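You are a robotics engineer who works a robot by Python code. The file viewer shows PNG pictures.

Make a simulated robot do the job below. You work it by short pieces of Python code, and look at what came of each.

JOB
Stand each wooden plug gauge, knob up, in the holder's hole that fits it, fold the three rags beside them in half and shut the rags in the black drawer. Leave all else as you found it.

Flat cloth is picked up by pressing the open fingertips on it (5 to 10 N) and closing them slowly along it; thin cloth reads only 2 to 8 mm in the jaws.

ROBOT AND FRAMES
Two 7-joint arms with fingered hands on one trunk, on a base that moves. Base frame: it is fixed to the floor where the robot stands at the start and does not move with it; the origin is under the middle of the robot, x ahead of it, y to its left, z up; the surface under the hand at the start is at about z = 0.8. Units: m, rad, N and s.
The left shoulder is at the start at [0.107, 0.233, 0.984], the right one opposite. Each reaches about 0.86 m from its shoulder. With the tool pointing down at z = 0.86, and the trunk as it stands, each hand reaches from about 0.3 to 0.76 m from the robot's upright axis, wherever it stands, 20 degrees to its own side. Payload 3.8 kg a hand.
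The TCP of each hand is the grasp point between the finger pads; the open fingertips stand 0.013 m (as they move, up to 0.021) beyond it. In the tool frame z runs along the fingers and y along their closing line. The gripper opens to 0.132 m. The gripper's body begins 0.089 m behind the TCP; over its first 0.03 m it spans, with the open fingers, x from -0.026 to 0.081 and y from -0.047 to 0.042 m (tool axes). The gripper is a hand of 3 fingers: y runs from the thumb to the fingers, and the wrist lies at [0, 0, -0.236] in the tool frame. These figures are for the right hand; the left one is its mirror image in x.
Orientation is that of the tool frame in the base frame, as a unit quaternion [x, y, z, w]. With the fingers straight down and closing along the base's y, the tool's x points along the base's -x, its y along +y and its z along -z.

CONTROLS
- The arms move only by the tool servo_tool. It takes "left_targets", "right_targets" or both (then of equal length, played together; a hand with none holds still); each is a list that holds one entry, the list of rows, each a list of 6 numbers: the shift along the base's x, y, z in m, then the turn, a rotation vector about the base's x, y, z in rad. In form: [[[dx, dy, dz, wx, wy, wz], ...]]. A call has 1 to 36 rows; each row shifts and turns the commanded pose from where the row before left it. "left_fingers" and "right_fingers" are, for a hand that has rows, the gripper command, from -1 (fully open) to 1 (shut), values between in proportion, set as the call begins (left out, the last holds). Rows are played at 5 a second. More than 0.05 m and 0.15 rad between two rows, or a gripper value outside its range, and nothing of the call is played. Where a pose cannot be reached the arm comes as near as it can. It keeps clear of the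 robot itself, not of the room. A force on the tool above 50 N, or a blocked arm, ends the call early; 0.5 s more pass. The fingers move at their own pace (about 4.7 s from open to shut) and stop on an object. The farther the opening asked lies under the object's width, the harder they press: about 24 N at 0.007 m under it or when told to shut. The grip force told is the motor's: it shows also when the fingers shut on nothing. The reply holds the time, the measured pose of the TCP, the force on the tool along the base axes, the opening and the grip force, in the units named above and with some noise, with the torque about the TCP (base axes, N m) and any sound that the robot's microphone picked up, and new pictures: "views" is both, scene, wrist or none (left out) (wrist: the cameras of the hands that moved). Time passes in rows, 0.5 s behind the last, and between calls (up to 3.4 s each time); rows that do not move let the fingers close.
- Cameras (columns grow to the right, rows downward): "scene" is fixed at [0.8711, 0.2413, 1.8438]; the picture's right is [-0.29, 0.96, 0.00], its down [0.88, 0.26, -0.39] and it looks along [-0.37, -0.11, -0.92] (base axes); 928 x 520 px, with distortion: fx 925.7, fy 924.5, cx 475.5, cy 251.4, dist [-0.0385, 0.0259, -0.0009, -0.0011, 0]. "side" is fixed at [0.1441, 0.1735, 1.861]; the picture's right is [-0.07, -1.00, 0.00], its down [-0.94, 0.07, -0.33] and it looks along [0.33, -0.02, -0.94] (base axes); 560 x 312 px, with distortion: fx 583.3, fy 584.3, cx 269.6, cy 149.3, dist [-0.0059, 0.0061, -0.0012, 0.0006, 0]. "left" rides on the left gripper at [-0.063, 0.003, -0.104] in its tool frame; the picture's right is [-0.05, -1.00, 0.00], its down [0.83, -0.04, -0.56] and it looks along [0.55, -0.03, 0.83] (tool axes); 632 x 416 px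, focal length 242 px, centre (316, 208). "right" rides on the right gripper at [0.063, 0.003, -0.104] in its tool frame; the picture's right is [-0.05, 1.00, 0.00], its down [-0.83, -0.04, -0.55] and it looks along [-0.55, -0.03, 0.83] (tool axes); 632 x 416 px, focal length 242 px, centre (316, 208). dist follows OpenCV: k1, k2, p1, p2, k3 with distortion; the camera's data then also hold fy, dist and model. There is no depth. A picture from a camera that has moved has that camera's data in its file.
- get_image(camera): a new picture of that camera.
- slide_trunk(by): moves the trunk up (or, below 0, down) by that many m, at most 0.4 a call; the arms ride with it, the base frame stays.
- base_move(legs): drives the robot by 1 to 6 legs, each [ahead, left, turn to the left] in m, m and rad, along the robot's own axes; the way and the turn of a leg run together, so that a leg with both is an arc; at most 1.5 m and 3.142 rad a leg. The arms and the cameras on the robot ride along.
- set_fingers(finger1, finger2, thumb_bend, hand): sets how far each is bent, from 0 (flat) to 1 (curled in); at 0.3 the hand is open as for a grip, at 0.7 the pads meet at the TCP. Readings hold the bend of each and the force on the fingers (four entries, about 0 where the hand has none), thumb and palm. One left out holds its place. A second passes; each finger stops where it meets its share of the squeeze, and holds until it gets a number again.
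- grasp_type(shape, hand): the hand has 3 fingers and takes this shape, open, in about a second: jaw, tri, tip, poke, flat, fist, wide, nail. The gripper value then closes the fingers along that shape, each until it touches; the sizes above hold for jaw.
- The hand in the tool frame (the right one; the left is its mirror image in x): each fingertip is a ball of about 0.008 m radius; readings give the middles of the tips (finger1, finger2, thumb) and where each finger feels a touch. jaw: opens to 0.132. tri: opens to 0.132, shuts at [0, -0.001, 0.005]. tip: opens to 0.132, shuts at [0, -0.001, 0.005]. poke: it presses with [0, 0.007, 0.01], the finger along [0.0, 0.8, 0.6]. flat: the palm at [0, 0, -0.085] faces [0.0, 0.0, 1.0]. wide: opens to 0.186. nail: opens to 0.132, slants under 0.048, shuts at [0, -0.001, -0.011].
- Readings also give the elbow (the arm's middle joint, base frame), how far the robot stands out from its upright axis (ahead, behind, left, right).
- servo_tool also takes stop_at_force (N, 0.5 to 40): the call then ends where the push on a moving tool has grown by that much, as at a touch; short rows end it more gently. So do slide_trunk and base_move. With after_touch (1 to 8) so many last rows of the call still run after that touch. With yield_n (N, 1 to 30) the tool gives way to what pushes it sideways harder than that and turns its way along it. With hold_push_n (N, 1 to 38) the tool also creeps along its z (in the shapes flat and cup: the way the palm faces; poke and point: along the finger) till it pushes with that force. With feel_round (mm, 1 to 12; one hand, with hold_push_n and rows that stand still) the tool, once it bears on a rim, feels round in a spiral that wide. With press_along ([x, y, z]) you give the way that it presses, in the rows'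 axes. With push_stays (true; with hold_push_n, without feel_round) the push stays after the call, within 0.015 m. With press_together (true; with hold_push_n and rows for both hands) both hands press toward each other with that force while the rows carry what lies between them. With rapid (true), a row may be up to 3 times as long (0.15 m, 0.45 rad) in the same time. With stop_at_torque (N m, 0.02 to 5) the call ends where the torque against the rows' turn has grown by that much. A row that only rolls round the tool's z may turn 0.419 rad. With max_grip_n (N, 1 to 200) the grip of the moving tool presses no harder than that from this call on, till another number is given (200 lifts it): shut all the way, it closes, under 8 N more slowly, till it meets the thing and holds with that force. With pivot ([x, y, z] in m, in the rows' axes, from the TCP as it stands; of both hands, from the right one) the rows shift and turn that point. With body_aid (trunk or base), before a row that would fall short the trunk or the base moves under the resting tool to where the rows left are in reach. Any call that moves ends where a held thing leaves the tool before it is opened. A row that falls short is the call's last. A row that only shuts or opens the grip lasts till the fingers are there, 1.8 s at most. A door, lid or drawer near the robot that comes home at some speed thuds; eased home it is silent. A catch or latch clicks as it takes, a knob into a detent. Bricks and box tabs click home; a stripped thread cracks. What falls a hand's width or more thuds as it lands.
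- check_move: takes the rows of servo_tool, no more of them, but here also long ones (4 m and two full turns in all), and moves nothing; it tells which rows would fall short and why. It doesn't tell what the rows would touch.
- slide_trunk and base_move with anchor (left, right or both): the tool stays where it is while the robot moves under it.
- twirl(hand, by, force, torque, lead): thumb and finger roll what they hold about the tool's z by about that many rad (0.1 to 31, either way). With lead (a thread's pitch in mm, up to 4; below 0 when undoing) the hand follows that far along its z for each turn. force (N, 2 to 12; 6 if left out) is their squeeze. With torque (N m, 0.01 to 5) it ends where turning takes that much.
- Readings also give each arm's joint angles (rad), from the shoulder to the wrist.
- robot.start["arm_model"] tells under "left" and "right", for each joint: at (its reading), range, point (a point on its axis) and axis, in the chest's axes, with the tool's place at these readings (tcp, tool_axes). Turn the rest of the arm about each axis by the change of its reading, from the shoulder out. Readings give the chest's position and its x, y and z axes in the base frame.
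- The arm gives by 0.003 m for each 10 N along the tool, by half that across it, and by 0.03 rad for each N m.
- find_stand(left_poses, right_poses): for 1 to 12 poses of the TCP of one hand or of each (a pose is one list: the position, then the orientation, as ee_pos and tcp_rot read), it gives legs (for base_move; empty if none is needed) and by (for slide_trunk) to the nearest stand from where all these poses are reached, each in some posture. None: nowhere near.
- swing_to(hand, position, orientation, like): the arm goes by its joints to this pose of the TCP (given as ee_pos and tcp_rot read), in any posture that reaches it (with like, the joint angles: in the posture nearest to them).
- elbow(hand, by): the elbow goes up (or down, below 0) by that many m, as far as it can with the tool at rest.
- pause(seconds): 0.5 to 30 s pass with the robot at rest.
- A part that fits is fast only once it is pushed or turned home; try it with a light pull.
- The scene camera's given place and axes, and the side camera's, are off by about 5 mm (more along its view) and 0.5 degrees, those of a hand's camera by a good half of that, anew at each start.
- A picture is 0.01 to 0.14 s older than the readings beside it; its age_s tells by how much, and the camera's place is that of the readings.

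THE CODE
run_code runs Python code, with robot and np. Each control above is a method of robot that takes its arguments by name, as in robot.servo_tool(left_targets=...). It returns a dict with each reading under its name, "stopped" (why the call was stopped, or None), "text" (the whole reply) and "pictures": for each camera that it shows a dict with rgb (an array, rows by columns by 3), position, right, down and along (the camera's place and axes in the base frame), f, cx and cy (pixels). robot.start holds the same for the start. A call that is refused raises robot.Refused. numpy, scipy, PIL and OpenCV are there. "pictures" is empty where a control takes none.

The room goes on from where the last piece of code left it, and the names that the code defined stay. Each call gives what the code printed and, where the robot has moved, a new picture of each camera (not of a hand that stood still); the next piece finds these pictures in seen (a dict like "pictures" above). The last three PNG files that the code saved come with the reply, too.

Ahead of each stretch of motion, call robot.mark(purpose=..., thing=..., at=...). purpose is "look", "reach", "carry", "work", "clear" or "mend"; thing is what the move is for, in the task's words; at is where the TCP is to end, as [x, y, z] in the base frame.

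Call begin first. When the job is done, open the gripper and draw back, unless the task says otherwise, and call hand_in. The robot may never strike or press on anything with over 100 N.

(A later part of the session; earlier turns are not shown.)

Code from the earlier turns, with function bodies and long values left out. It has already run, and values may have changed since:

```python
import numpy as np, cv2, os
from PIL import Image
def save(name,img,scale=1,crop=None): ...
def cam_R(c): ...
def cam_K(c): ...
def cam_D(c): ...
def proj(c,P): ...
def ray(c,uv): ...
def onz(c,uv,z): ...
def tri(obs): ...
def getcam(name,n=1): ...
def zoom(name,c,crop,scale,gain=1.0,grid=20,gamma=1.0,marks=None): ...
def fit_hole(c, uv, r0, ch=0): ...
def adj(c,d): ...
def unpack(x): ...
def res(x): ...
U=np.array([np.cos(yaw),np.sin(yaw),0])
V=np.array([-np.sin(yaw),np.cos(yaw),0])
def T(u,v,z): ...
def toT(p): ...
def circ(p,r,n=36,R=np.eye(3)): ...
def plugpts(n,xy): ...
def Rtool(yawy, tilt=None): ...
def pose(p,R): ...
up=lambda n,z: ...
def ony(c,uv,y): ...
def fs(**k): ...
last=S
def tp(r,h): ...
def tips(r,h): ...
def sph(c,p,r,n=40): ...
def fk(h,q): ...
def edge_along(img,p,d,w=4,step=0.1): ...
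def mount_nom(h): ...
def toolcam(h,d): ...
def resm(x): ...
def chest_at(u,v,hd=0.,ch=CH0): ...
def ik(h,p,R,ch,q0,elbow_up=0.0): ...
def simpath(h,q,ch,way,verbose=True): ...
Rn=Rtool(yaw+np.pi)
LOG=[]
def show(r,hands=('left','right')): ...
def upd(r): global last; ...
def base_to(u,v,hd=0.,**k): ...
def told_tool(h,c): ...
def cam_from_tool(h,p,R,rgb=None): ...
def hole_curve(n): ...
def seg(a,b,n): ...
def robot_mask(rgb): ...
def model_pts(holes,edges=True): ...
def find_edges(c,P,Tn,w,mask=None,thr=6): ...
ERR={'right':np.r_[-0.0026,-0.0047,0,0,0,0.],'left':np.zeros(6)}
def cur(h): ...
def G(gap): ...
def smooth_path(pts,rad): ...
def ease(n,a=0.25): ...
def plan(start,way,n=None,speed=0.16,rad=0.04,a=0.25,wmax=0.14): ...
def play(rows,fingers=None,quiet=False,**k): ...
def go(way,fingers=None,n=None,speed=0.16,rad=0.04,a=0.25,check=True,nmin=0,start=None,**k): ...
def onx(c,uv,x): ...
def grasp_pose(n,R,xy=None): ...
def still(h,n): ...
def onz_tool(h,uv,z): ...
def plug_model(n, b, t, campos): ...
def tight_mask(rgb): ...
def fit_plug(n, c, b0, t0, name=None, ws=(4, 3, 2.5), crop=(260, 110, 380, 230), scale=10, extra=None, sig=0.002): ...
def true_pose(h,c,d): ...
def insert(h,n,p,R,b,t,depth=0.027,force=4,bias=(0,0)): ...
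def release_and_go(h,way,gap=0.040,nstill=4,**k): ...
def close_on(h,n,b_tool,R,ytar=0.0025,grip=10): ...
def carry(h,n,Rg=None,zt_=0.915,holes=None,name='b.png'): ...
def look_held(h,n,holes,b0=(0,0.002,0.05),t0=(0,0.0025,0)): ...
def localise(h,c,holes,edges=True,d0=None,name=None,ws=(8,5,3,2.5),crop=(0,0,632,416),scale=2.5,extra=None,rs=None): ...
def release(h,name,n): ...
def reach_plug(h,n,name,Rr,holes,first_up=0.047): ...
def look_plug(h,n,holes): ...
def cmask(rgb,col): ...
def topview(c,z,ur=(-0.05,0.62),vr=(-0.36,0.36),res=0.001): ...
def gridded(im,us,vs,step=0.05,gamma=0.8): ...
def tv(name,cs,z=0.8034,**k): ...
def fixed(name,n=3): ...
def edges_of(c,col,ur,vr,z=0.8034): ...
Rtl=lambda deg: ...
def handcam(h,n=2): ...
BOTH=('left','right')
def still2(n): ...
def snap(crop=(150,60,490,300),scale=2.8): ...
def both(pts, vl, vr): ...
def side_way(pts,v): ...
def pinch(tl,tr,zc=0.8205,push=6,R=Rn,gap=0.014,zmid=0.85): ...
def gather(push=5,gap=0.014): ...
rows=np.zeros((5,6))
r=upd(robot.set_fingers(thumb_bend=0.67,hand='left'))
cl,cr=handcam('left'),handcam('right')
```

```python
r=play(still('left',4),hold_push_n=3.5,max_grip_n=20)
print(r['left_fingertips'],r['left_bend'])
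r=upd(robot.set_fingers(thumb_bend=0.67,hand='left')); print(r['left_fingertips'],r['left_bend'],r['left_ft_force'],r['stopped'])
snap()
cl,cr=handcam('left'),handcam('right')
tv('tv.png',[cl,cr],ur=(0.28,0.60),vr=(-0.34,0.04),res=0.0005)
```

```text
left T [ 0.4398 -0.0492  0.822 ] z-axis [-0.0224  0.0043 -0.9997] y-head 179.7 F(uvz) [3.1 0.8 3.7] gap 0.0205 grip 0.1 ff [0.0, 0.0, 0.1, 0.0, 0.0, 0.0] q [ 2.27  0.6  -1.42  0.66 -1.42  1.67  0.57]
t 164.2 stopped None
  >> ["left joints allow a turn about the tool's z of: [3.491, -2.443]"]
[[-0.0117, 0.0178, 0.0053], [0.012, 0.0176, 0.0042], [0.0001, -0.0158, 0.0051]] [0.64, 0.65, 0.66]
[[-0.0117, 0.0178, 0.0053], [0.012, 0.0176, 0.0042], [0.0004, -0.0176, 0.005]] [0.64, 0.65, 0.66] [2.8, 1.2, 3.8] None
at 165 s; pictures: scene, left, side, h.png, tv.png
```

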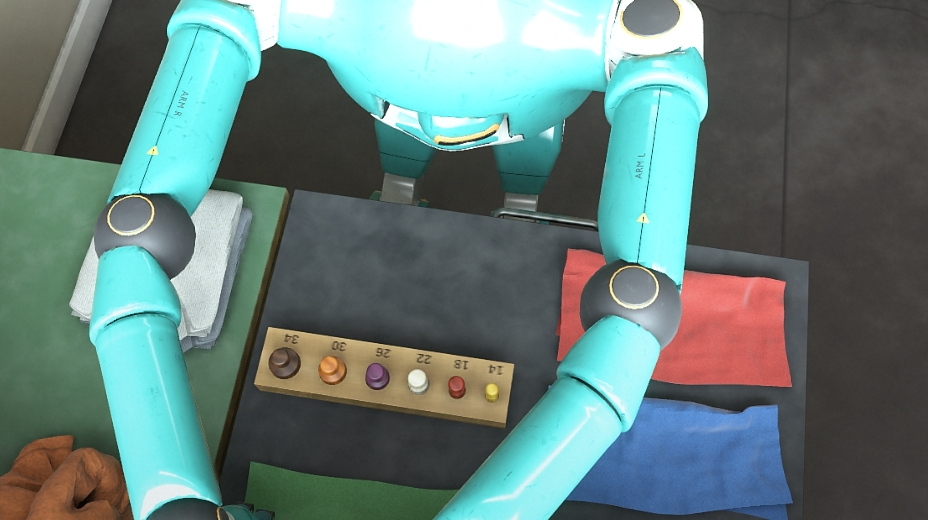

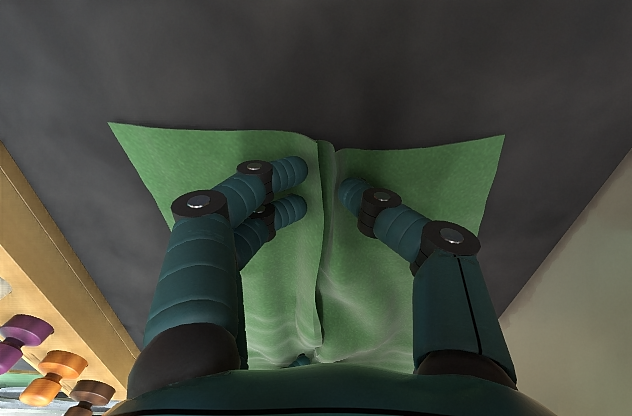

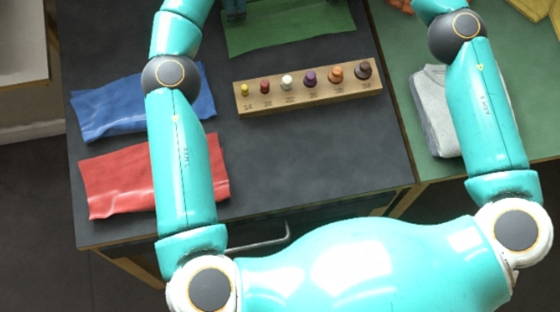

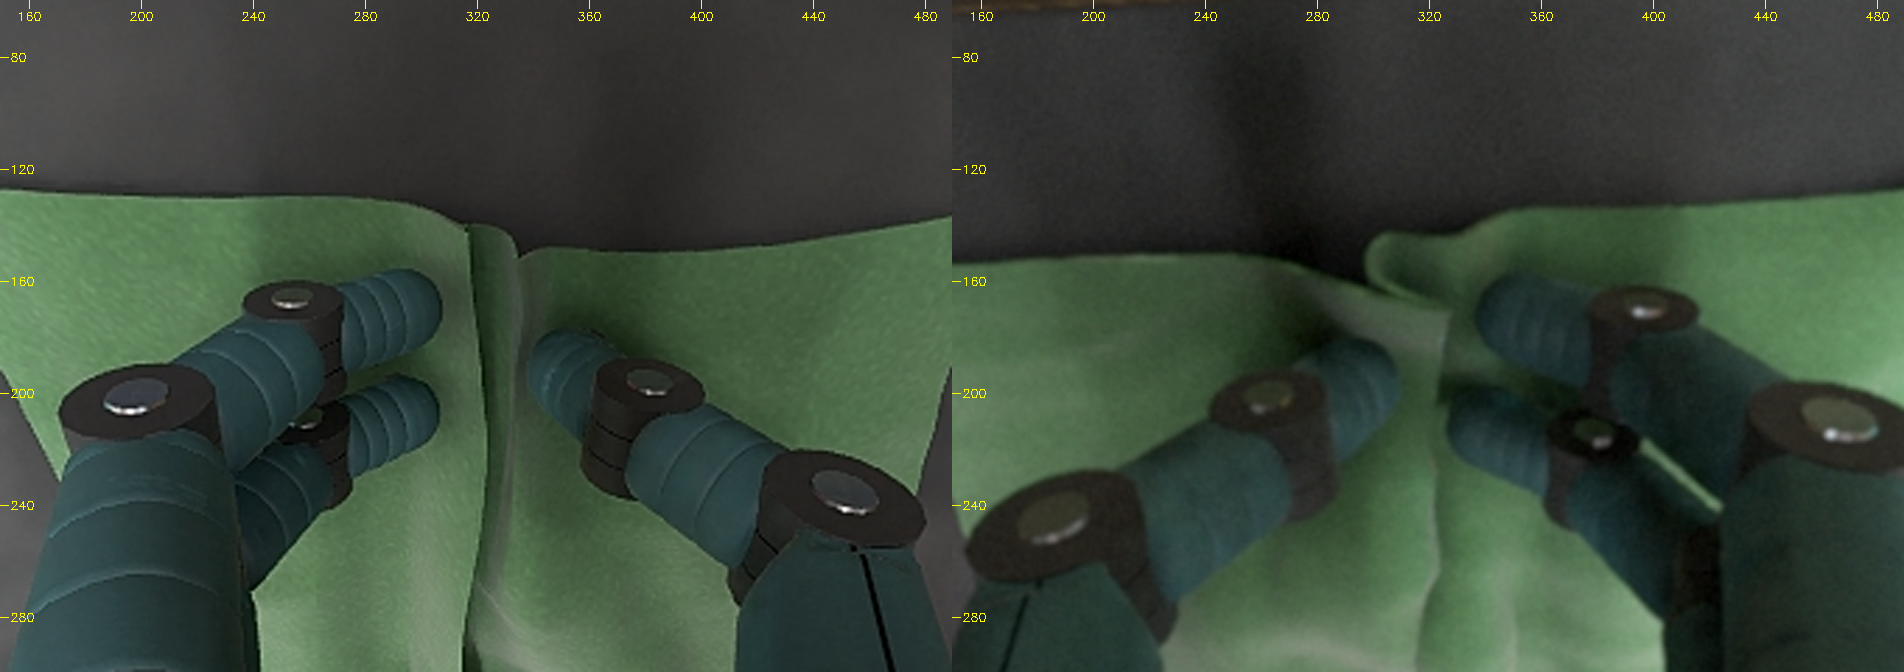

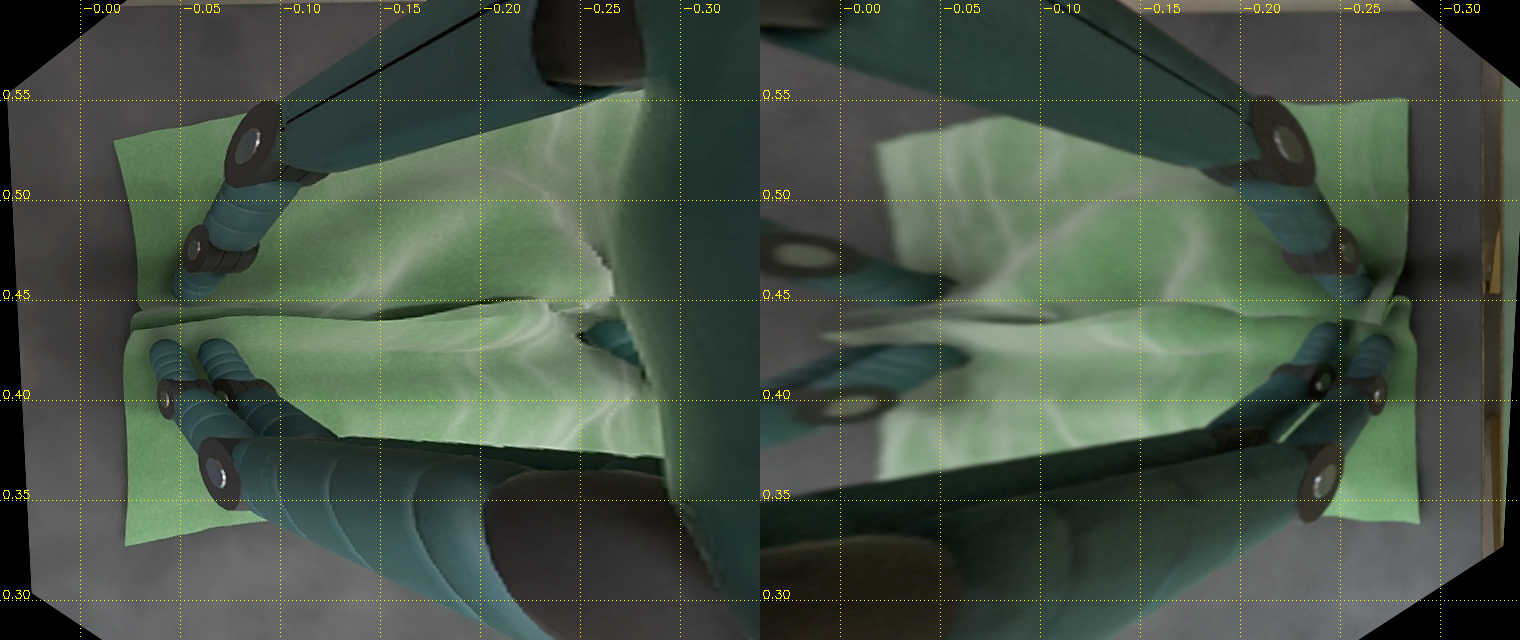

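```python
robot.mark(purpose='work',thing='green rag',at=T(0.438,-0.05,0.87).tolist())
rows=still2(4); rows['left'][:2,2]=-0.0007; rows['left'][:2,3:]=-V*np.radians(0.8)/2
r=play(rows,{h:1.0 for h in BOTH},max_grip_n=11)
print(r['left_fingertips'],r['right_fingertips'])
snap()
```

```text
left T [ 0.439  -0.0495  0.8216] z-axis [-0.0154  0.0024 -0.9999] y-head 179.9 F(uvz) [0.3 0.4 5.9] gap 0.0045 grip 1.4 ff [0.0, 0.1, 0.1, 0.1, 0.0, 0.1] q [ 2.26  0.61 -1.42  0.69 -1.42  1.66  0.59]
right T [ 0.4485 -0.2552  0.8147] z-axis [ 0.0141 -0.0009 -0.9999] y-head -179.9 F(uvz) [0.1 1.1 2.5] gap 0.0042 grip 11.2 ff [0.1, 0.0, 0.0, 0.1, 0.0, 0.1] q [ 2.22  0.58 -1.31  0.65  1.6  -1.66 -2.6 ]
t 166.4 stopped None
  >> ["left joints allow a turn about the tool's z of: [3.491, -2.443]", "right joints allow a turn about the tool's z of: [5.585, -0.349]"]
[[-0.0125, 0.0073, 0.0051], [0.0122, 0.0052, 0.0064], [-0.0003, -0.0157, 0.0052]] [[0.012, 0.0129, 0.0043], [-0.0123, 0.0058, 0.0025], [-0.0011, -0.0011, 0.0007]]
at 167 s; pictures: scene, right, left, side, h.png
```

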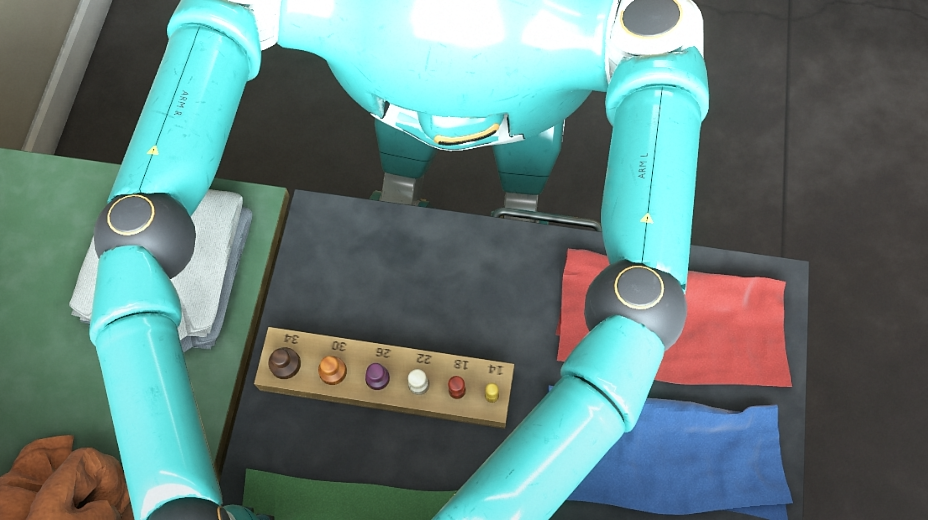

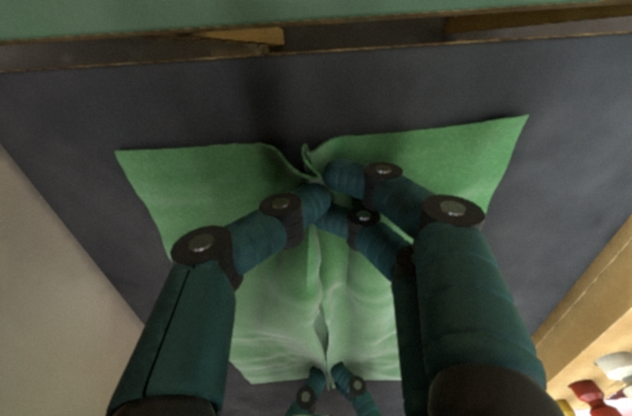

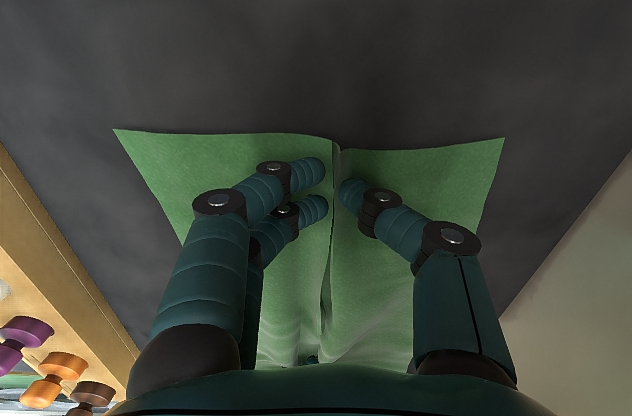

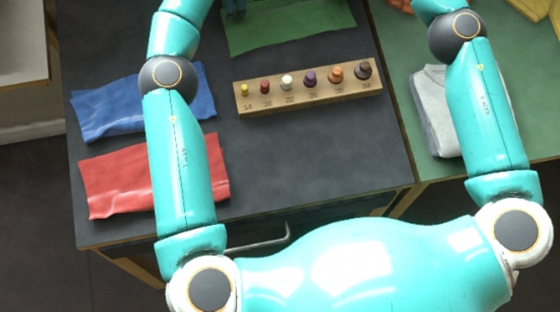

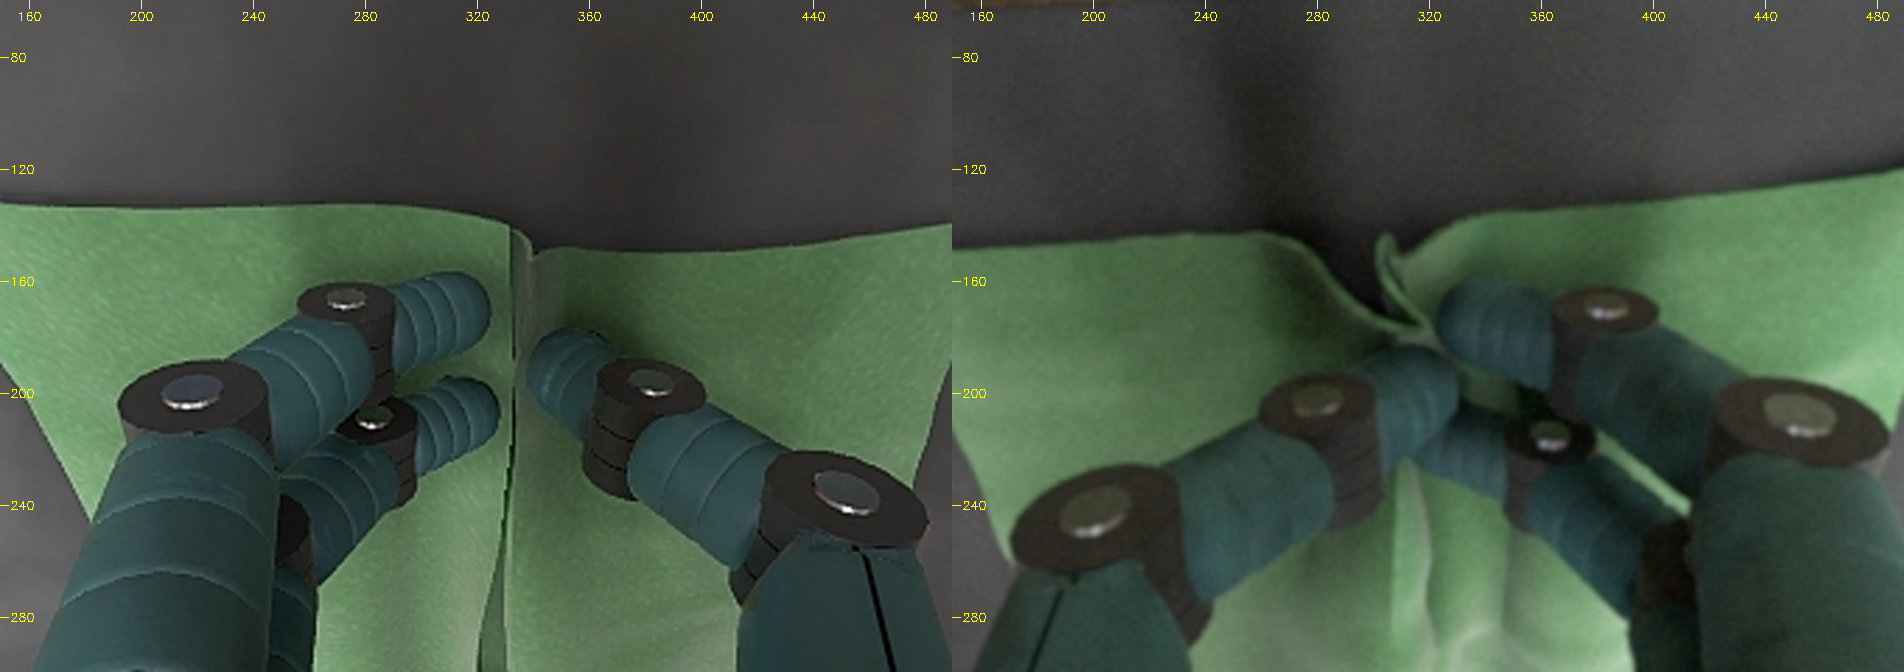

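```python
r=play(still('left',2),{'left':1.0})
print(r['left_fingertips'])
if r['left_finger_force']>8:
    r=go({'left':[(T(0.437,-0.05,0.858),Rn)],'right':[(T(0.443,-0.259,0.858),Rn)]},speed=0.06,check=False)
    print(r['left_fingertips'],r['right_fingertips'])
snap()
```

```text
left T [ 0.4387 -0.0498  0.8205] z-axis [-0.0184 -0.0002 -0.9998] y-head 179.8 F(uvz) [-0.1 -0.2  3.8] gap 0.0029 grip 11.8 ff [0.0, 0.1, 0.0, 0.0, 0.1, 0.0] q [ 2.26  0.61 -1.42  0.69 -1.42  1.66  0.59]
t 167.1 stopped None
  >> ["left joints allow a turn about the tool's z of: [3.491, -2.443]"]
[[-0.0121, 0.0041, 0.0042], [0.0112, 0.003, 0.0051], [0.0002, -0.0119, 0.0029]]
left T [ 0.4378 -0.0488  0.8611] z-axis [-0.0011  0.0043 -1.    ] y-head 179.2 F(uvz) [-0.1  0.   0. ] gap 0.001 grip 11.3 ff [0.0, 0.1, 0.0, 0.0, 0.1, 0.1] q [ 2.33  0.62 -1.41  0.68 -1.42  1.72  0.57]
right T [ 0.4461 -0.2552  0.8581] z-axis [ 0.0126 -0.0022 -0.9999] y-head -179.9 F(uvz) [ 0.2  0.2 -0.9] gap 0.0 grip 11.4 ff [0.0, 0.1, 0.0, 0.1, 0.1, 0.1] q [ 2.29  0.57 -1.29  0.6   1.6  -1.74 -2.62]
t 168.6 stopped None
  >> ["left joints allow a turn about the tool's z of: [3.491, -2.443]", "right joints allow a turn about the tool's z of: [5.585, -0.349]"]
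[[-0.0126, 0.0013, 0.0032], [0.0118, 0.0014, 0.0044], [-0.0005, -0.0095, 0.0032]] [[0.0123, 0.0131, 0.0048], [-0.0115, 0.0051, 0.0034], [0.0004, 0.0007, 0.0016]]
at 169 s; pictures: scene, right, left, side, h.png
```

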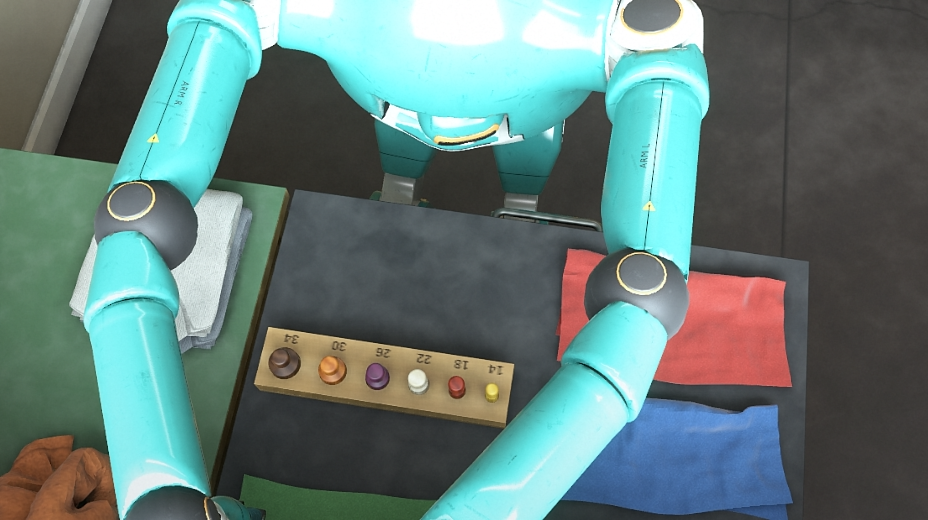

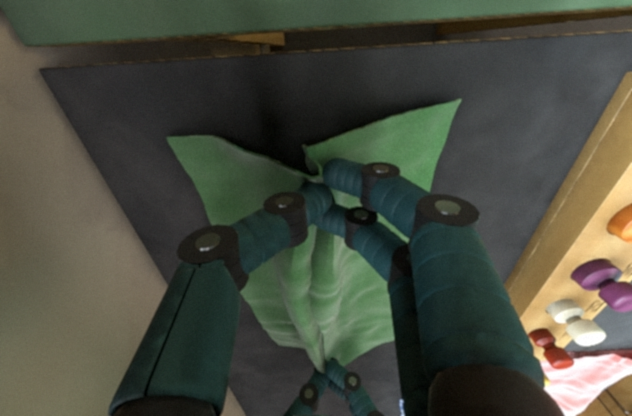

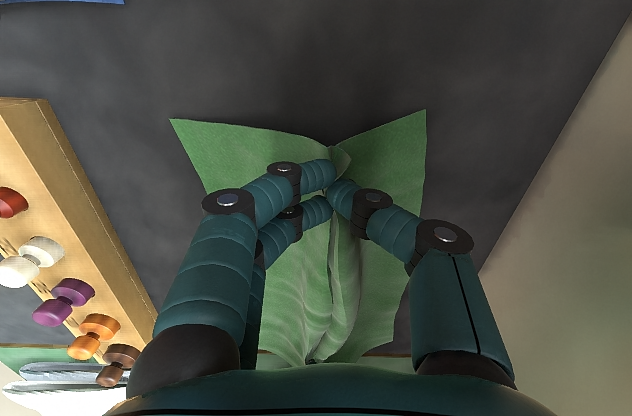

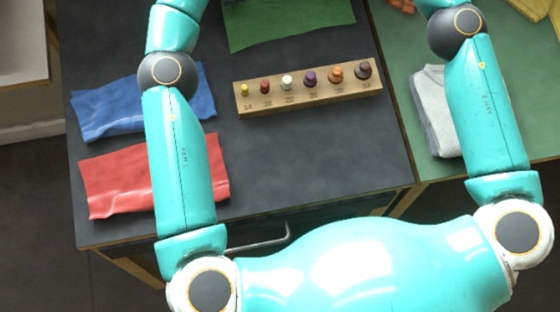

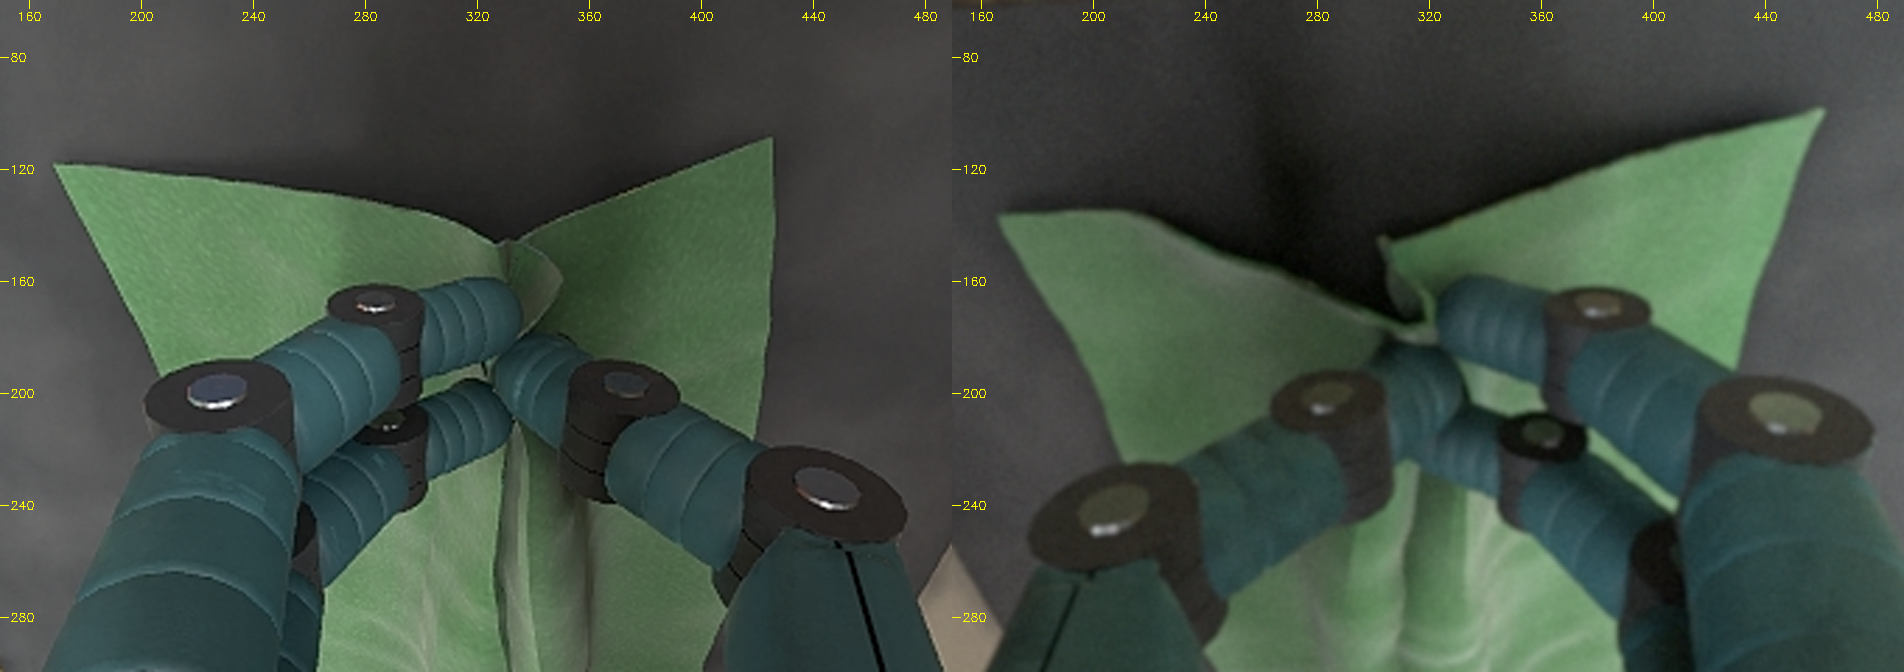

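```python
robot.mark(purpose='work',thing='green rag',at=T(0.385,-0.05,1.015).tolist())
way={'left':[(T(0.432,-0.05,0.93),None),(T(0.385,-0.05,1.015),Rtl(13))],'right':[(T(0.436,-0.259,0.93),None),(T(0.385,-0.259,1.015),Rtl(13))]}
rows=go(way,speed=0.10,check='only')
t=robot.check_move(**{h+'_targets':[rows[h].tolist()] for h in rows})['text']
if 'every row is in reach' in t:
    r=play(rows); print(r['left_fingertips'],r['right_fingertips'])
    snap((100,20,530,330),2.2)
```

```text
check: every row is in reach
left fingertips at the last pose, as now bent (base frame): [[0.78, 0.205, 1.016], [0.783, 0.181, 1.015], [0.793, 0.194, 1.019]]
right fingertips at the last pose, as now bent (base frame): [[0.802, -0.024, 1.008], [0.806, 0.001, 1.01], [0.812, -0.011, 1.013]]
rows 11
left T [ 0.3843 -0.0494  1.0198] z-axis [ 0.2279 -0.0022 -0.9737] y-head 179.2 F(uvz) [ 0.  -0.7 -0.2] gap 0.001 grip 11.0 ff [0.0, 0.1, 0.0, 0.0, 0.1, 0.0] q [ 2.56  0.86 -1.33  1.13 -1.42  1.79  0.85]
right T [ 0.3878 -0.2557  1.016 ] z-axis [ 0.2296  0.0033 -0.9733] y-head 179.9 F(uvz) [ 0.4  0.1 -0.7] gap 0.0 grip 11.1 ff [0.0, 0.1, 0.0, 0.1, 0.0, 0.0] q [ 2.48  0.84 -1.2   1.12  1.62 -1.84 -2.31]
t 171.3 stopped None
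  >> ["left joints allow a turn about the tool's z of: [3.84, -2.094]", "right joints allow a turn about the tool's z of: [5.236, -0.698]"]
[[-0.0126, 0.0013, 0.0032], [0.0121, 0.0017, 0.0048], [-0.0005, -0.0095, 0.0032]] [[0.0123, 0.0131, 0.0048], [-0.0115, 0.0051, 0.0034], [0.0004, 0.0007, 0.0016]]
at 172 s; pictures: scene, right, left, side, h.png
```

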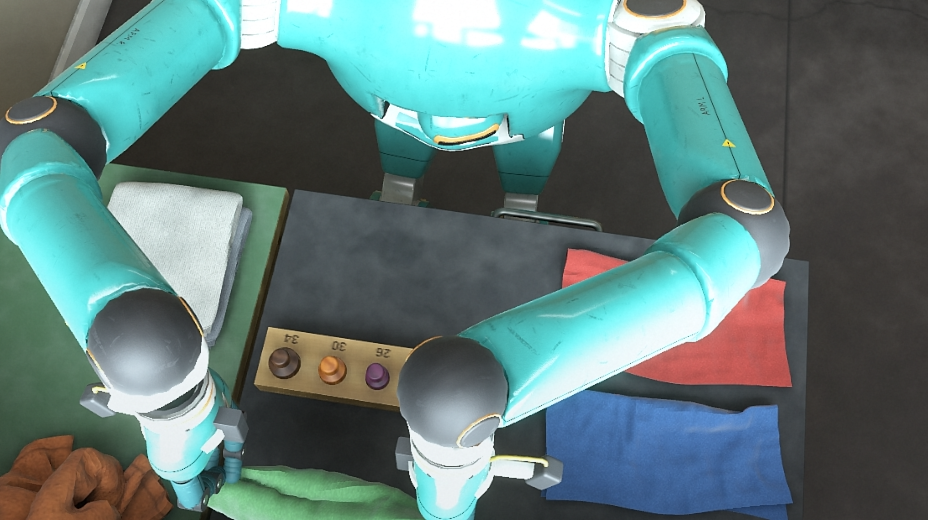

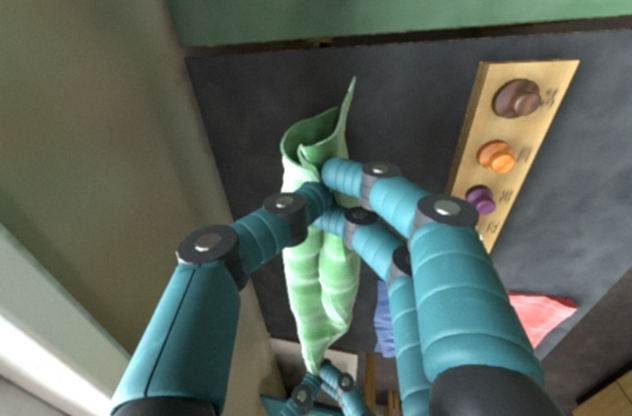

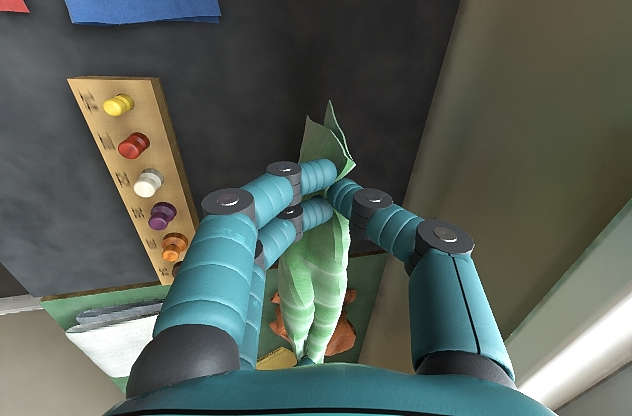

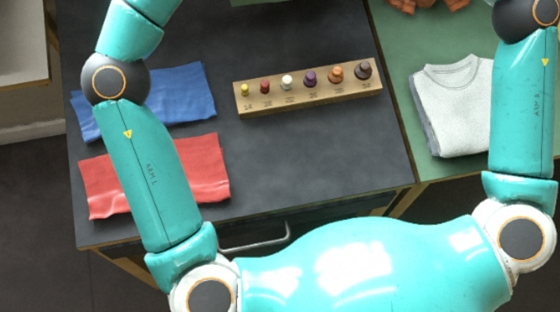

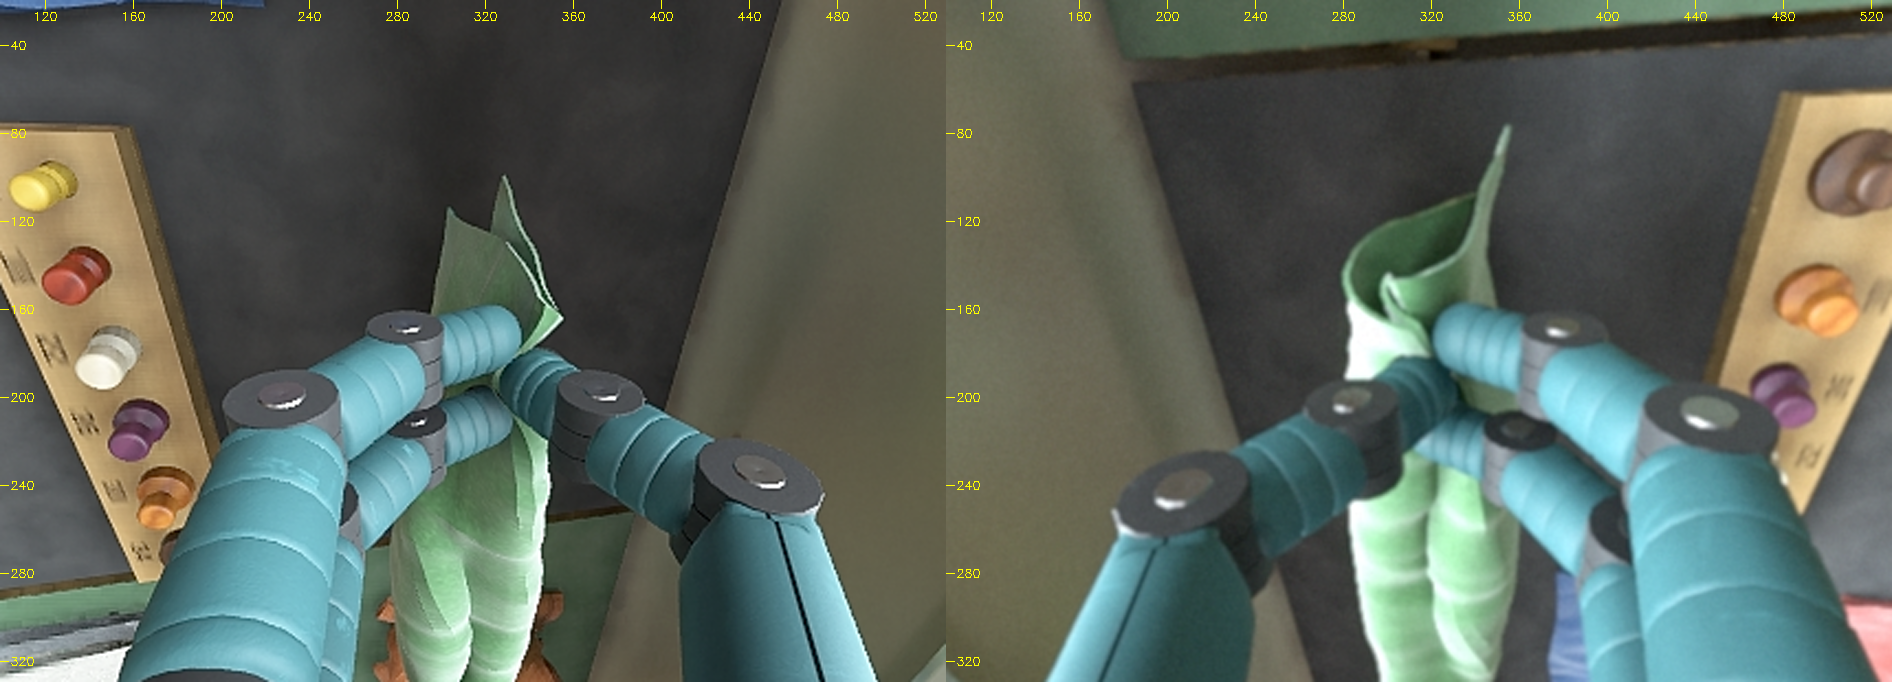

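```python
cs=[fixed('scene'),fixed('side')]
def floorview(c,z=0.0):
    im,us,vs=topview(c,z,ur=(-1.6,0.4),vr=(-1.3,1.3),res=0.004)
    im=np.ascontiguousarray((255*(im/255.)**0.7).astype(np.uint8))
    for u in np.arange(-1.6,0.41,0.2):
        y=int((0.4-u)/0.004); cv2.line(im,(0,y),(im.shape[1],y),(255,255,0),1); cv2.putText(im,'%.1f'%u,(2,y-2),0,0.4,(255,255,0),1)
    for v in np.arange(-1.2,1.21,0.2):
        x=int((1.3-v)/0.004); cv2.line(im,(x,0),(x,im.shape[0]),(255,255,0),1); cv2.putText(im,'%.1f'%v,(x+2,12),0,0.4,(255,255,0),1)
    return im
ims=[floorview(cs[0])]
c0=dict(cs[0]); c0['rgb']=robot.start['pictures']['scene']['rgb']; ims.append(floorview(c0))
ims2=[floorview(robot.start['pictures'][h]) for h in BOTH]
Image.fromarray(np.vstack([np.hstack(ims),np.hstack(ims2)])).save('floor.png')
Image.fromarray(np.hstack([robot.start['pictures'][h]['rgb'] for h in BOTH])).save('starth.png')
```

```text
at 173 s; pictures: floor.png, starth.png
```

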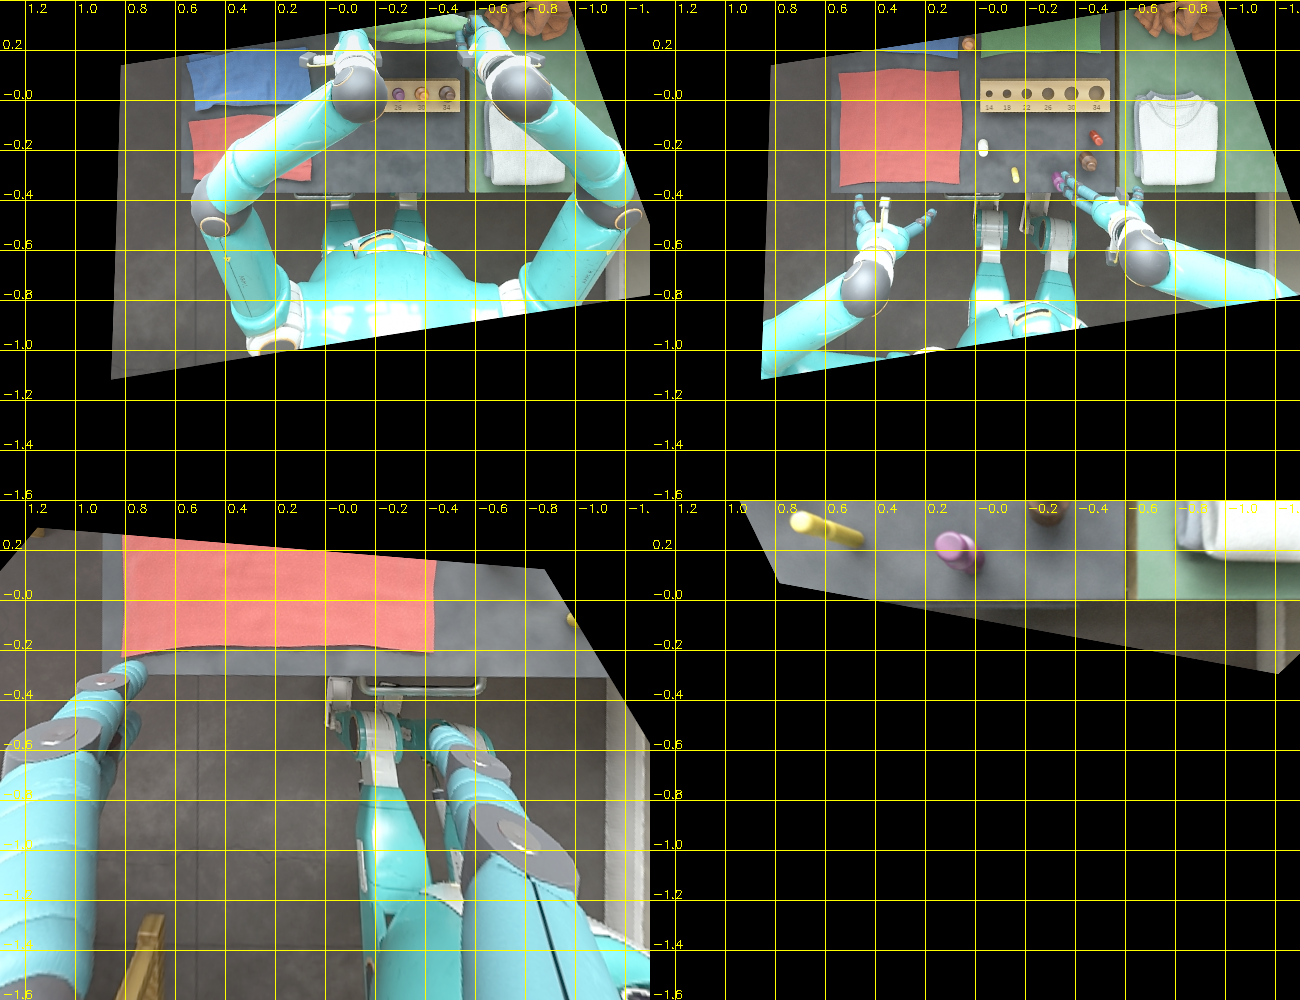

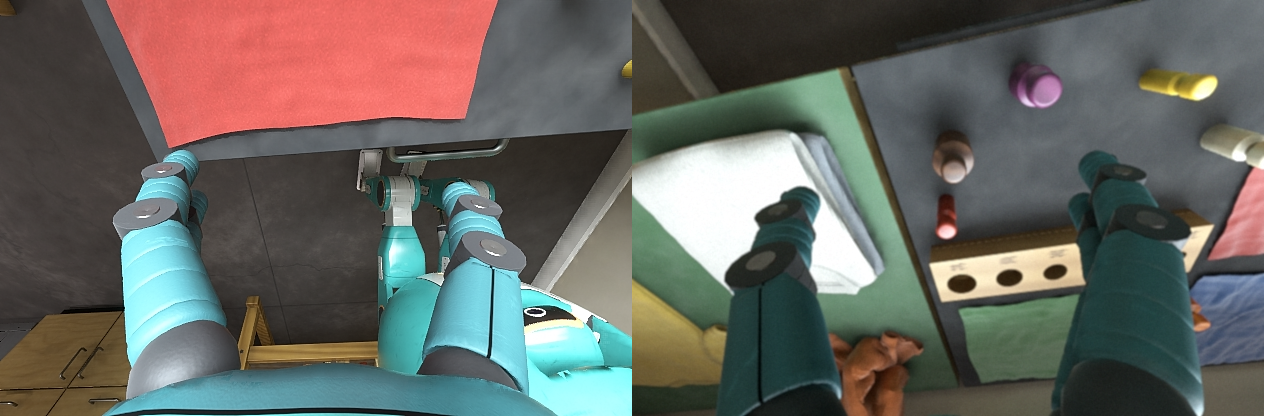

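```python
robot.mark(purpose='carry',thing='green rag',at=T(0.165,-0.05,1.015).tolist())
r=base_to(-0.47,-0.141); print(r['stopped']); show(r)
print([toT(cur(h)[0]) for h in BOTH])
snap((100,20,530,330),2.2)
```

```text
base [-0.4662 -0.1454] 0.1630428957268661
None
left T [ 0.163  -0.0429  1.0198] z-axis [ 0.2365  0.0013 -0.9716] y-head 179.9 F(uvz) [-0.1  0.1  0.3] gap 0.001 grip 11.0 ff [0.1, 0.1, 0.1, 0.0, 0.1, 0.1] q [ 2.56  0.86 -1.33  1.14 -1.43  1.78  0.85]
right T [ 0.1685 -0.2482  1.0158] z-axis [ 0.2324  0.0047 -0.9726] y-head -179.3 F(uvz) [-0.2  0.3 -0.6] gap 0.0 grip 10.9 ff [0.0, 0.0, 0.0, 0.0, 0.1, 0.1] q [ 2.48  0.84 -1.2   1.12  1.62 -1.84 -2.31]
t 174.6 stopped None
[array([ 0.1631, -0.0439,  1.0146]), array([ 0.1655, -0.2525,  1.0143])]
at 176 s; pictures: scene, right, left, side, h.png
```

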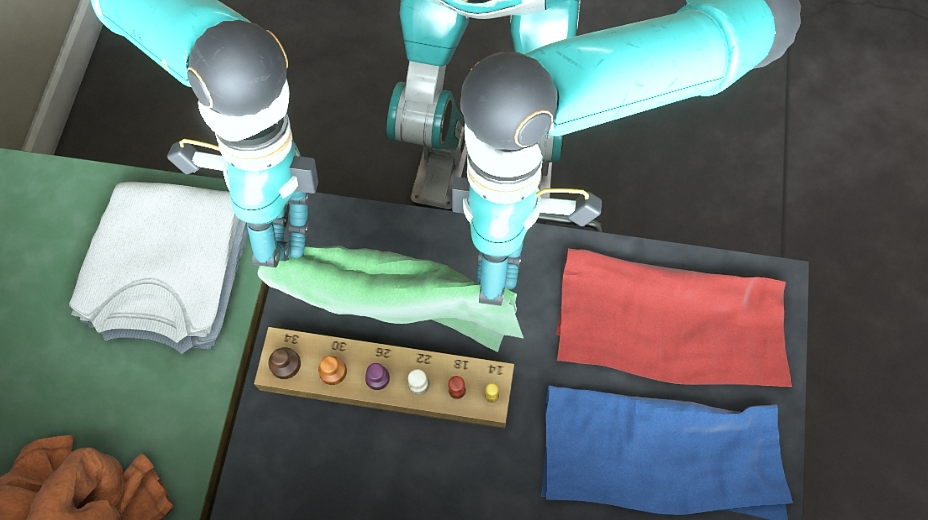

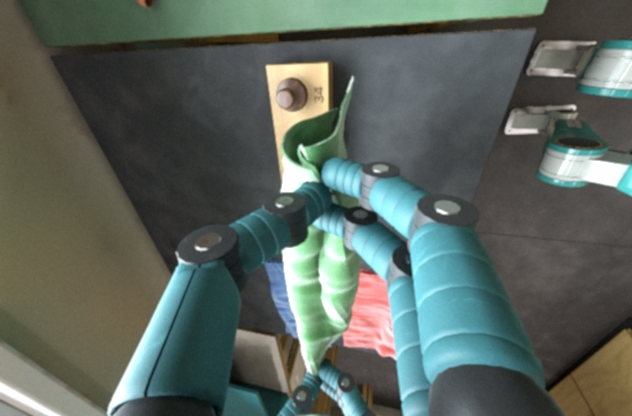

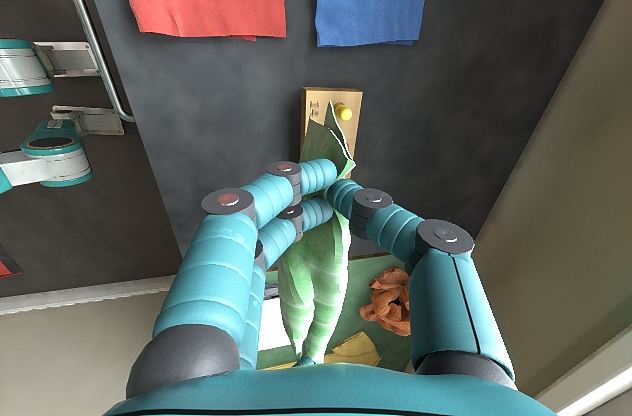

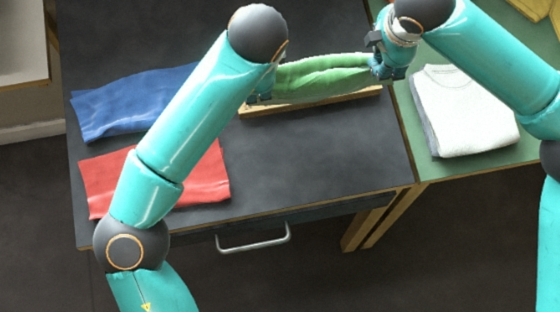

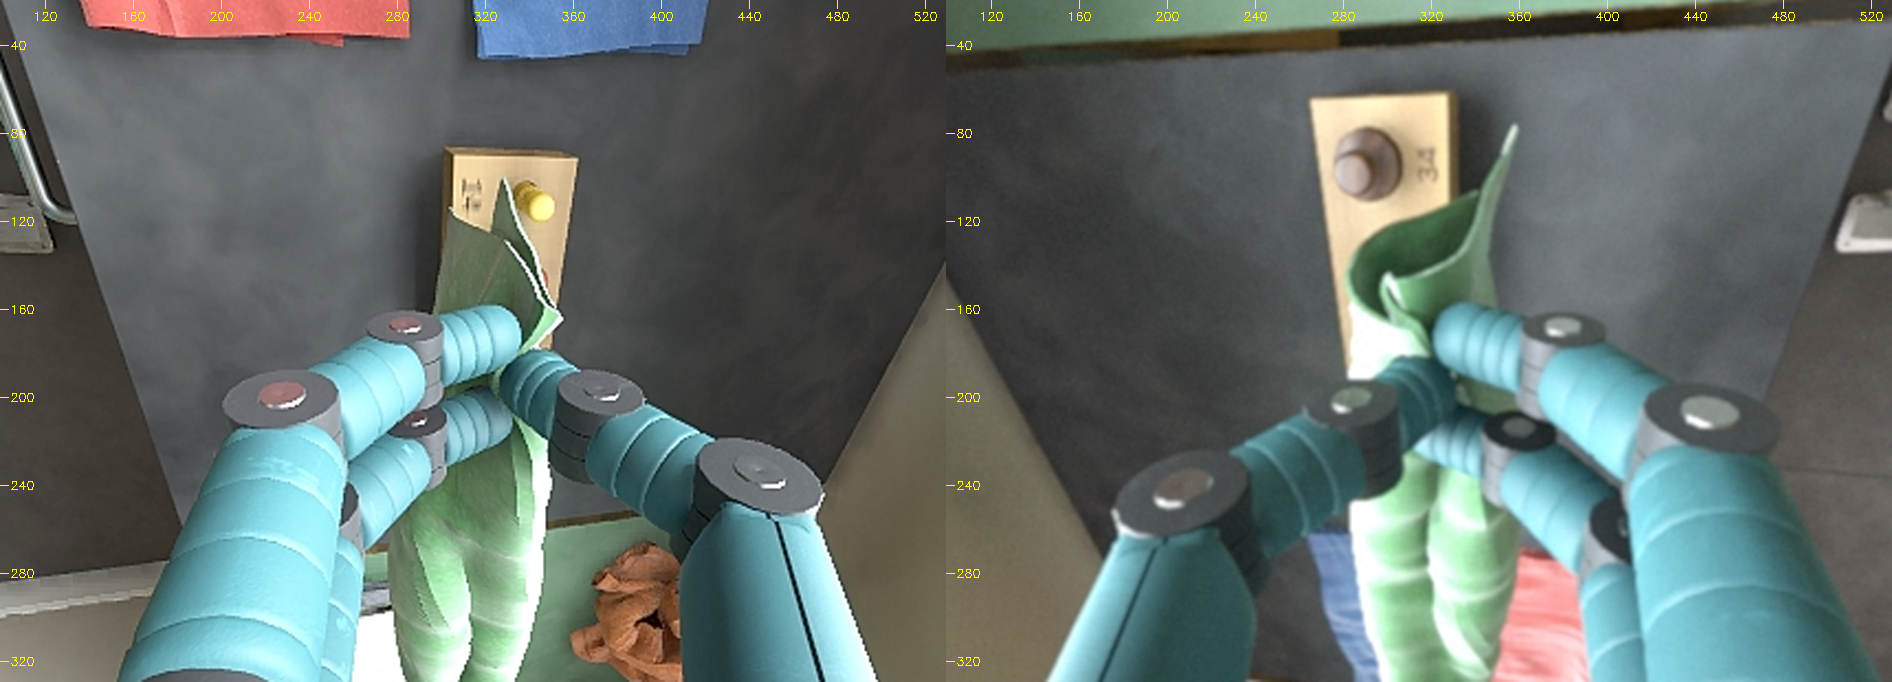

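```python
cl,cr=handcam('left'),handcam('right'); sc=fixed('scene')
zoom('z.png',sc,(230,210,560,380),4.5,gamma=0.85,grid=20)
```

```text
(obs)
at 177 s; pictures: z.png
```

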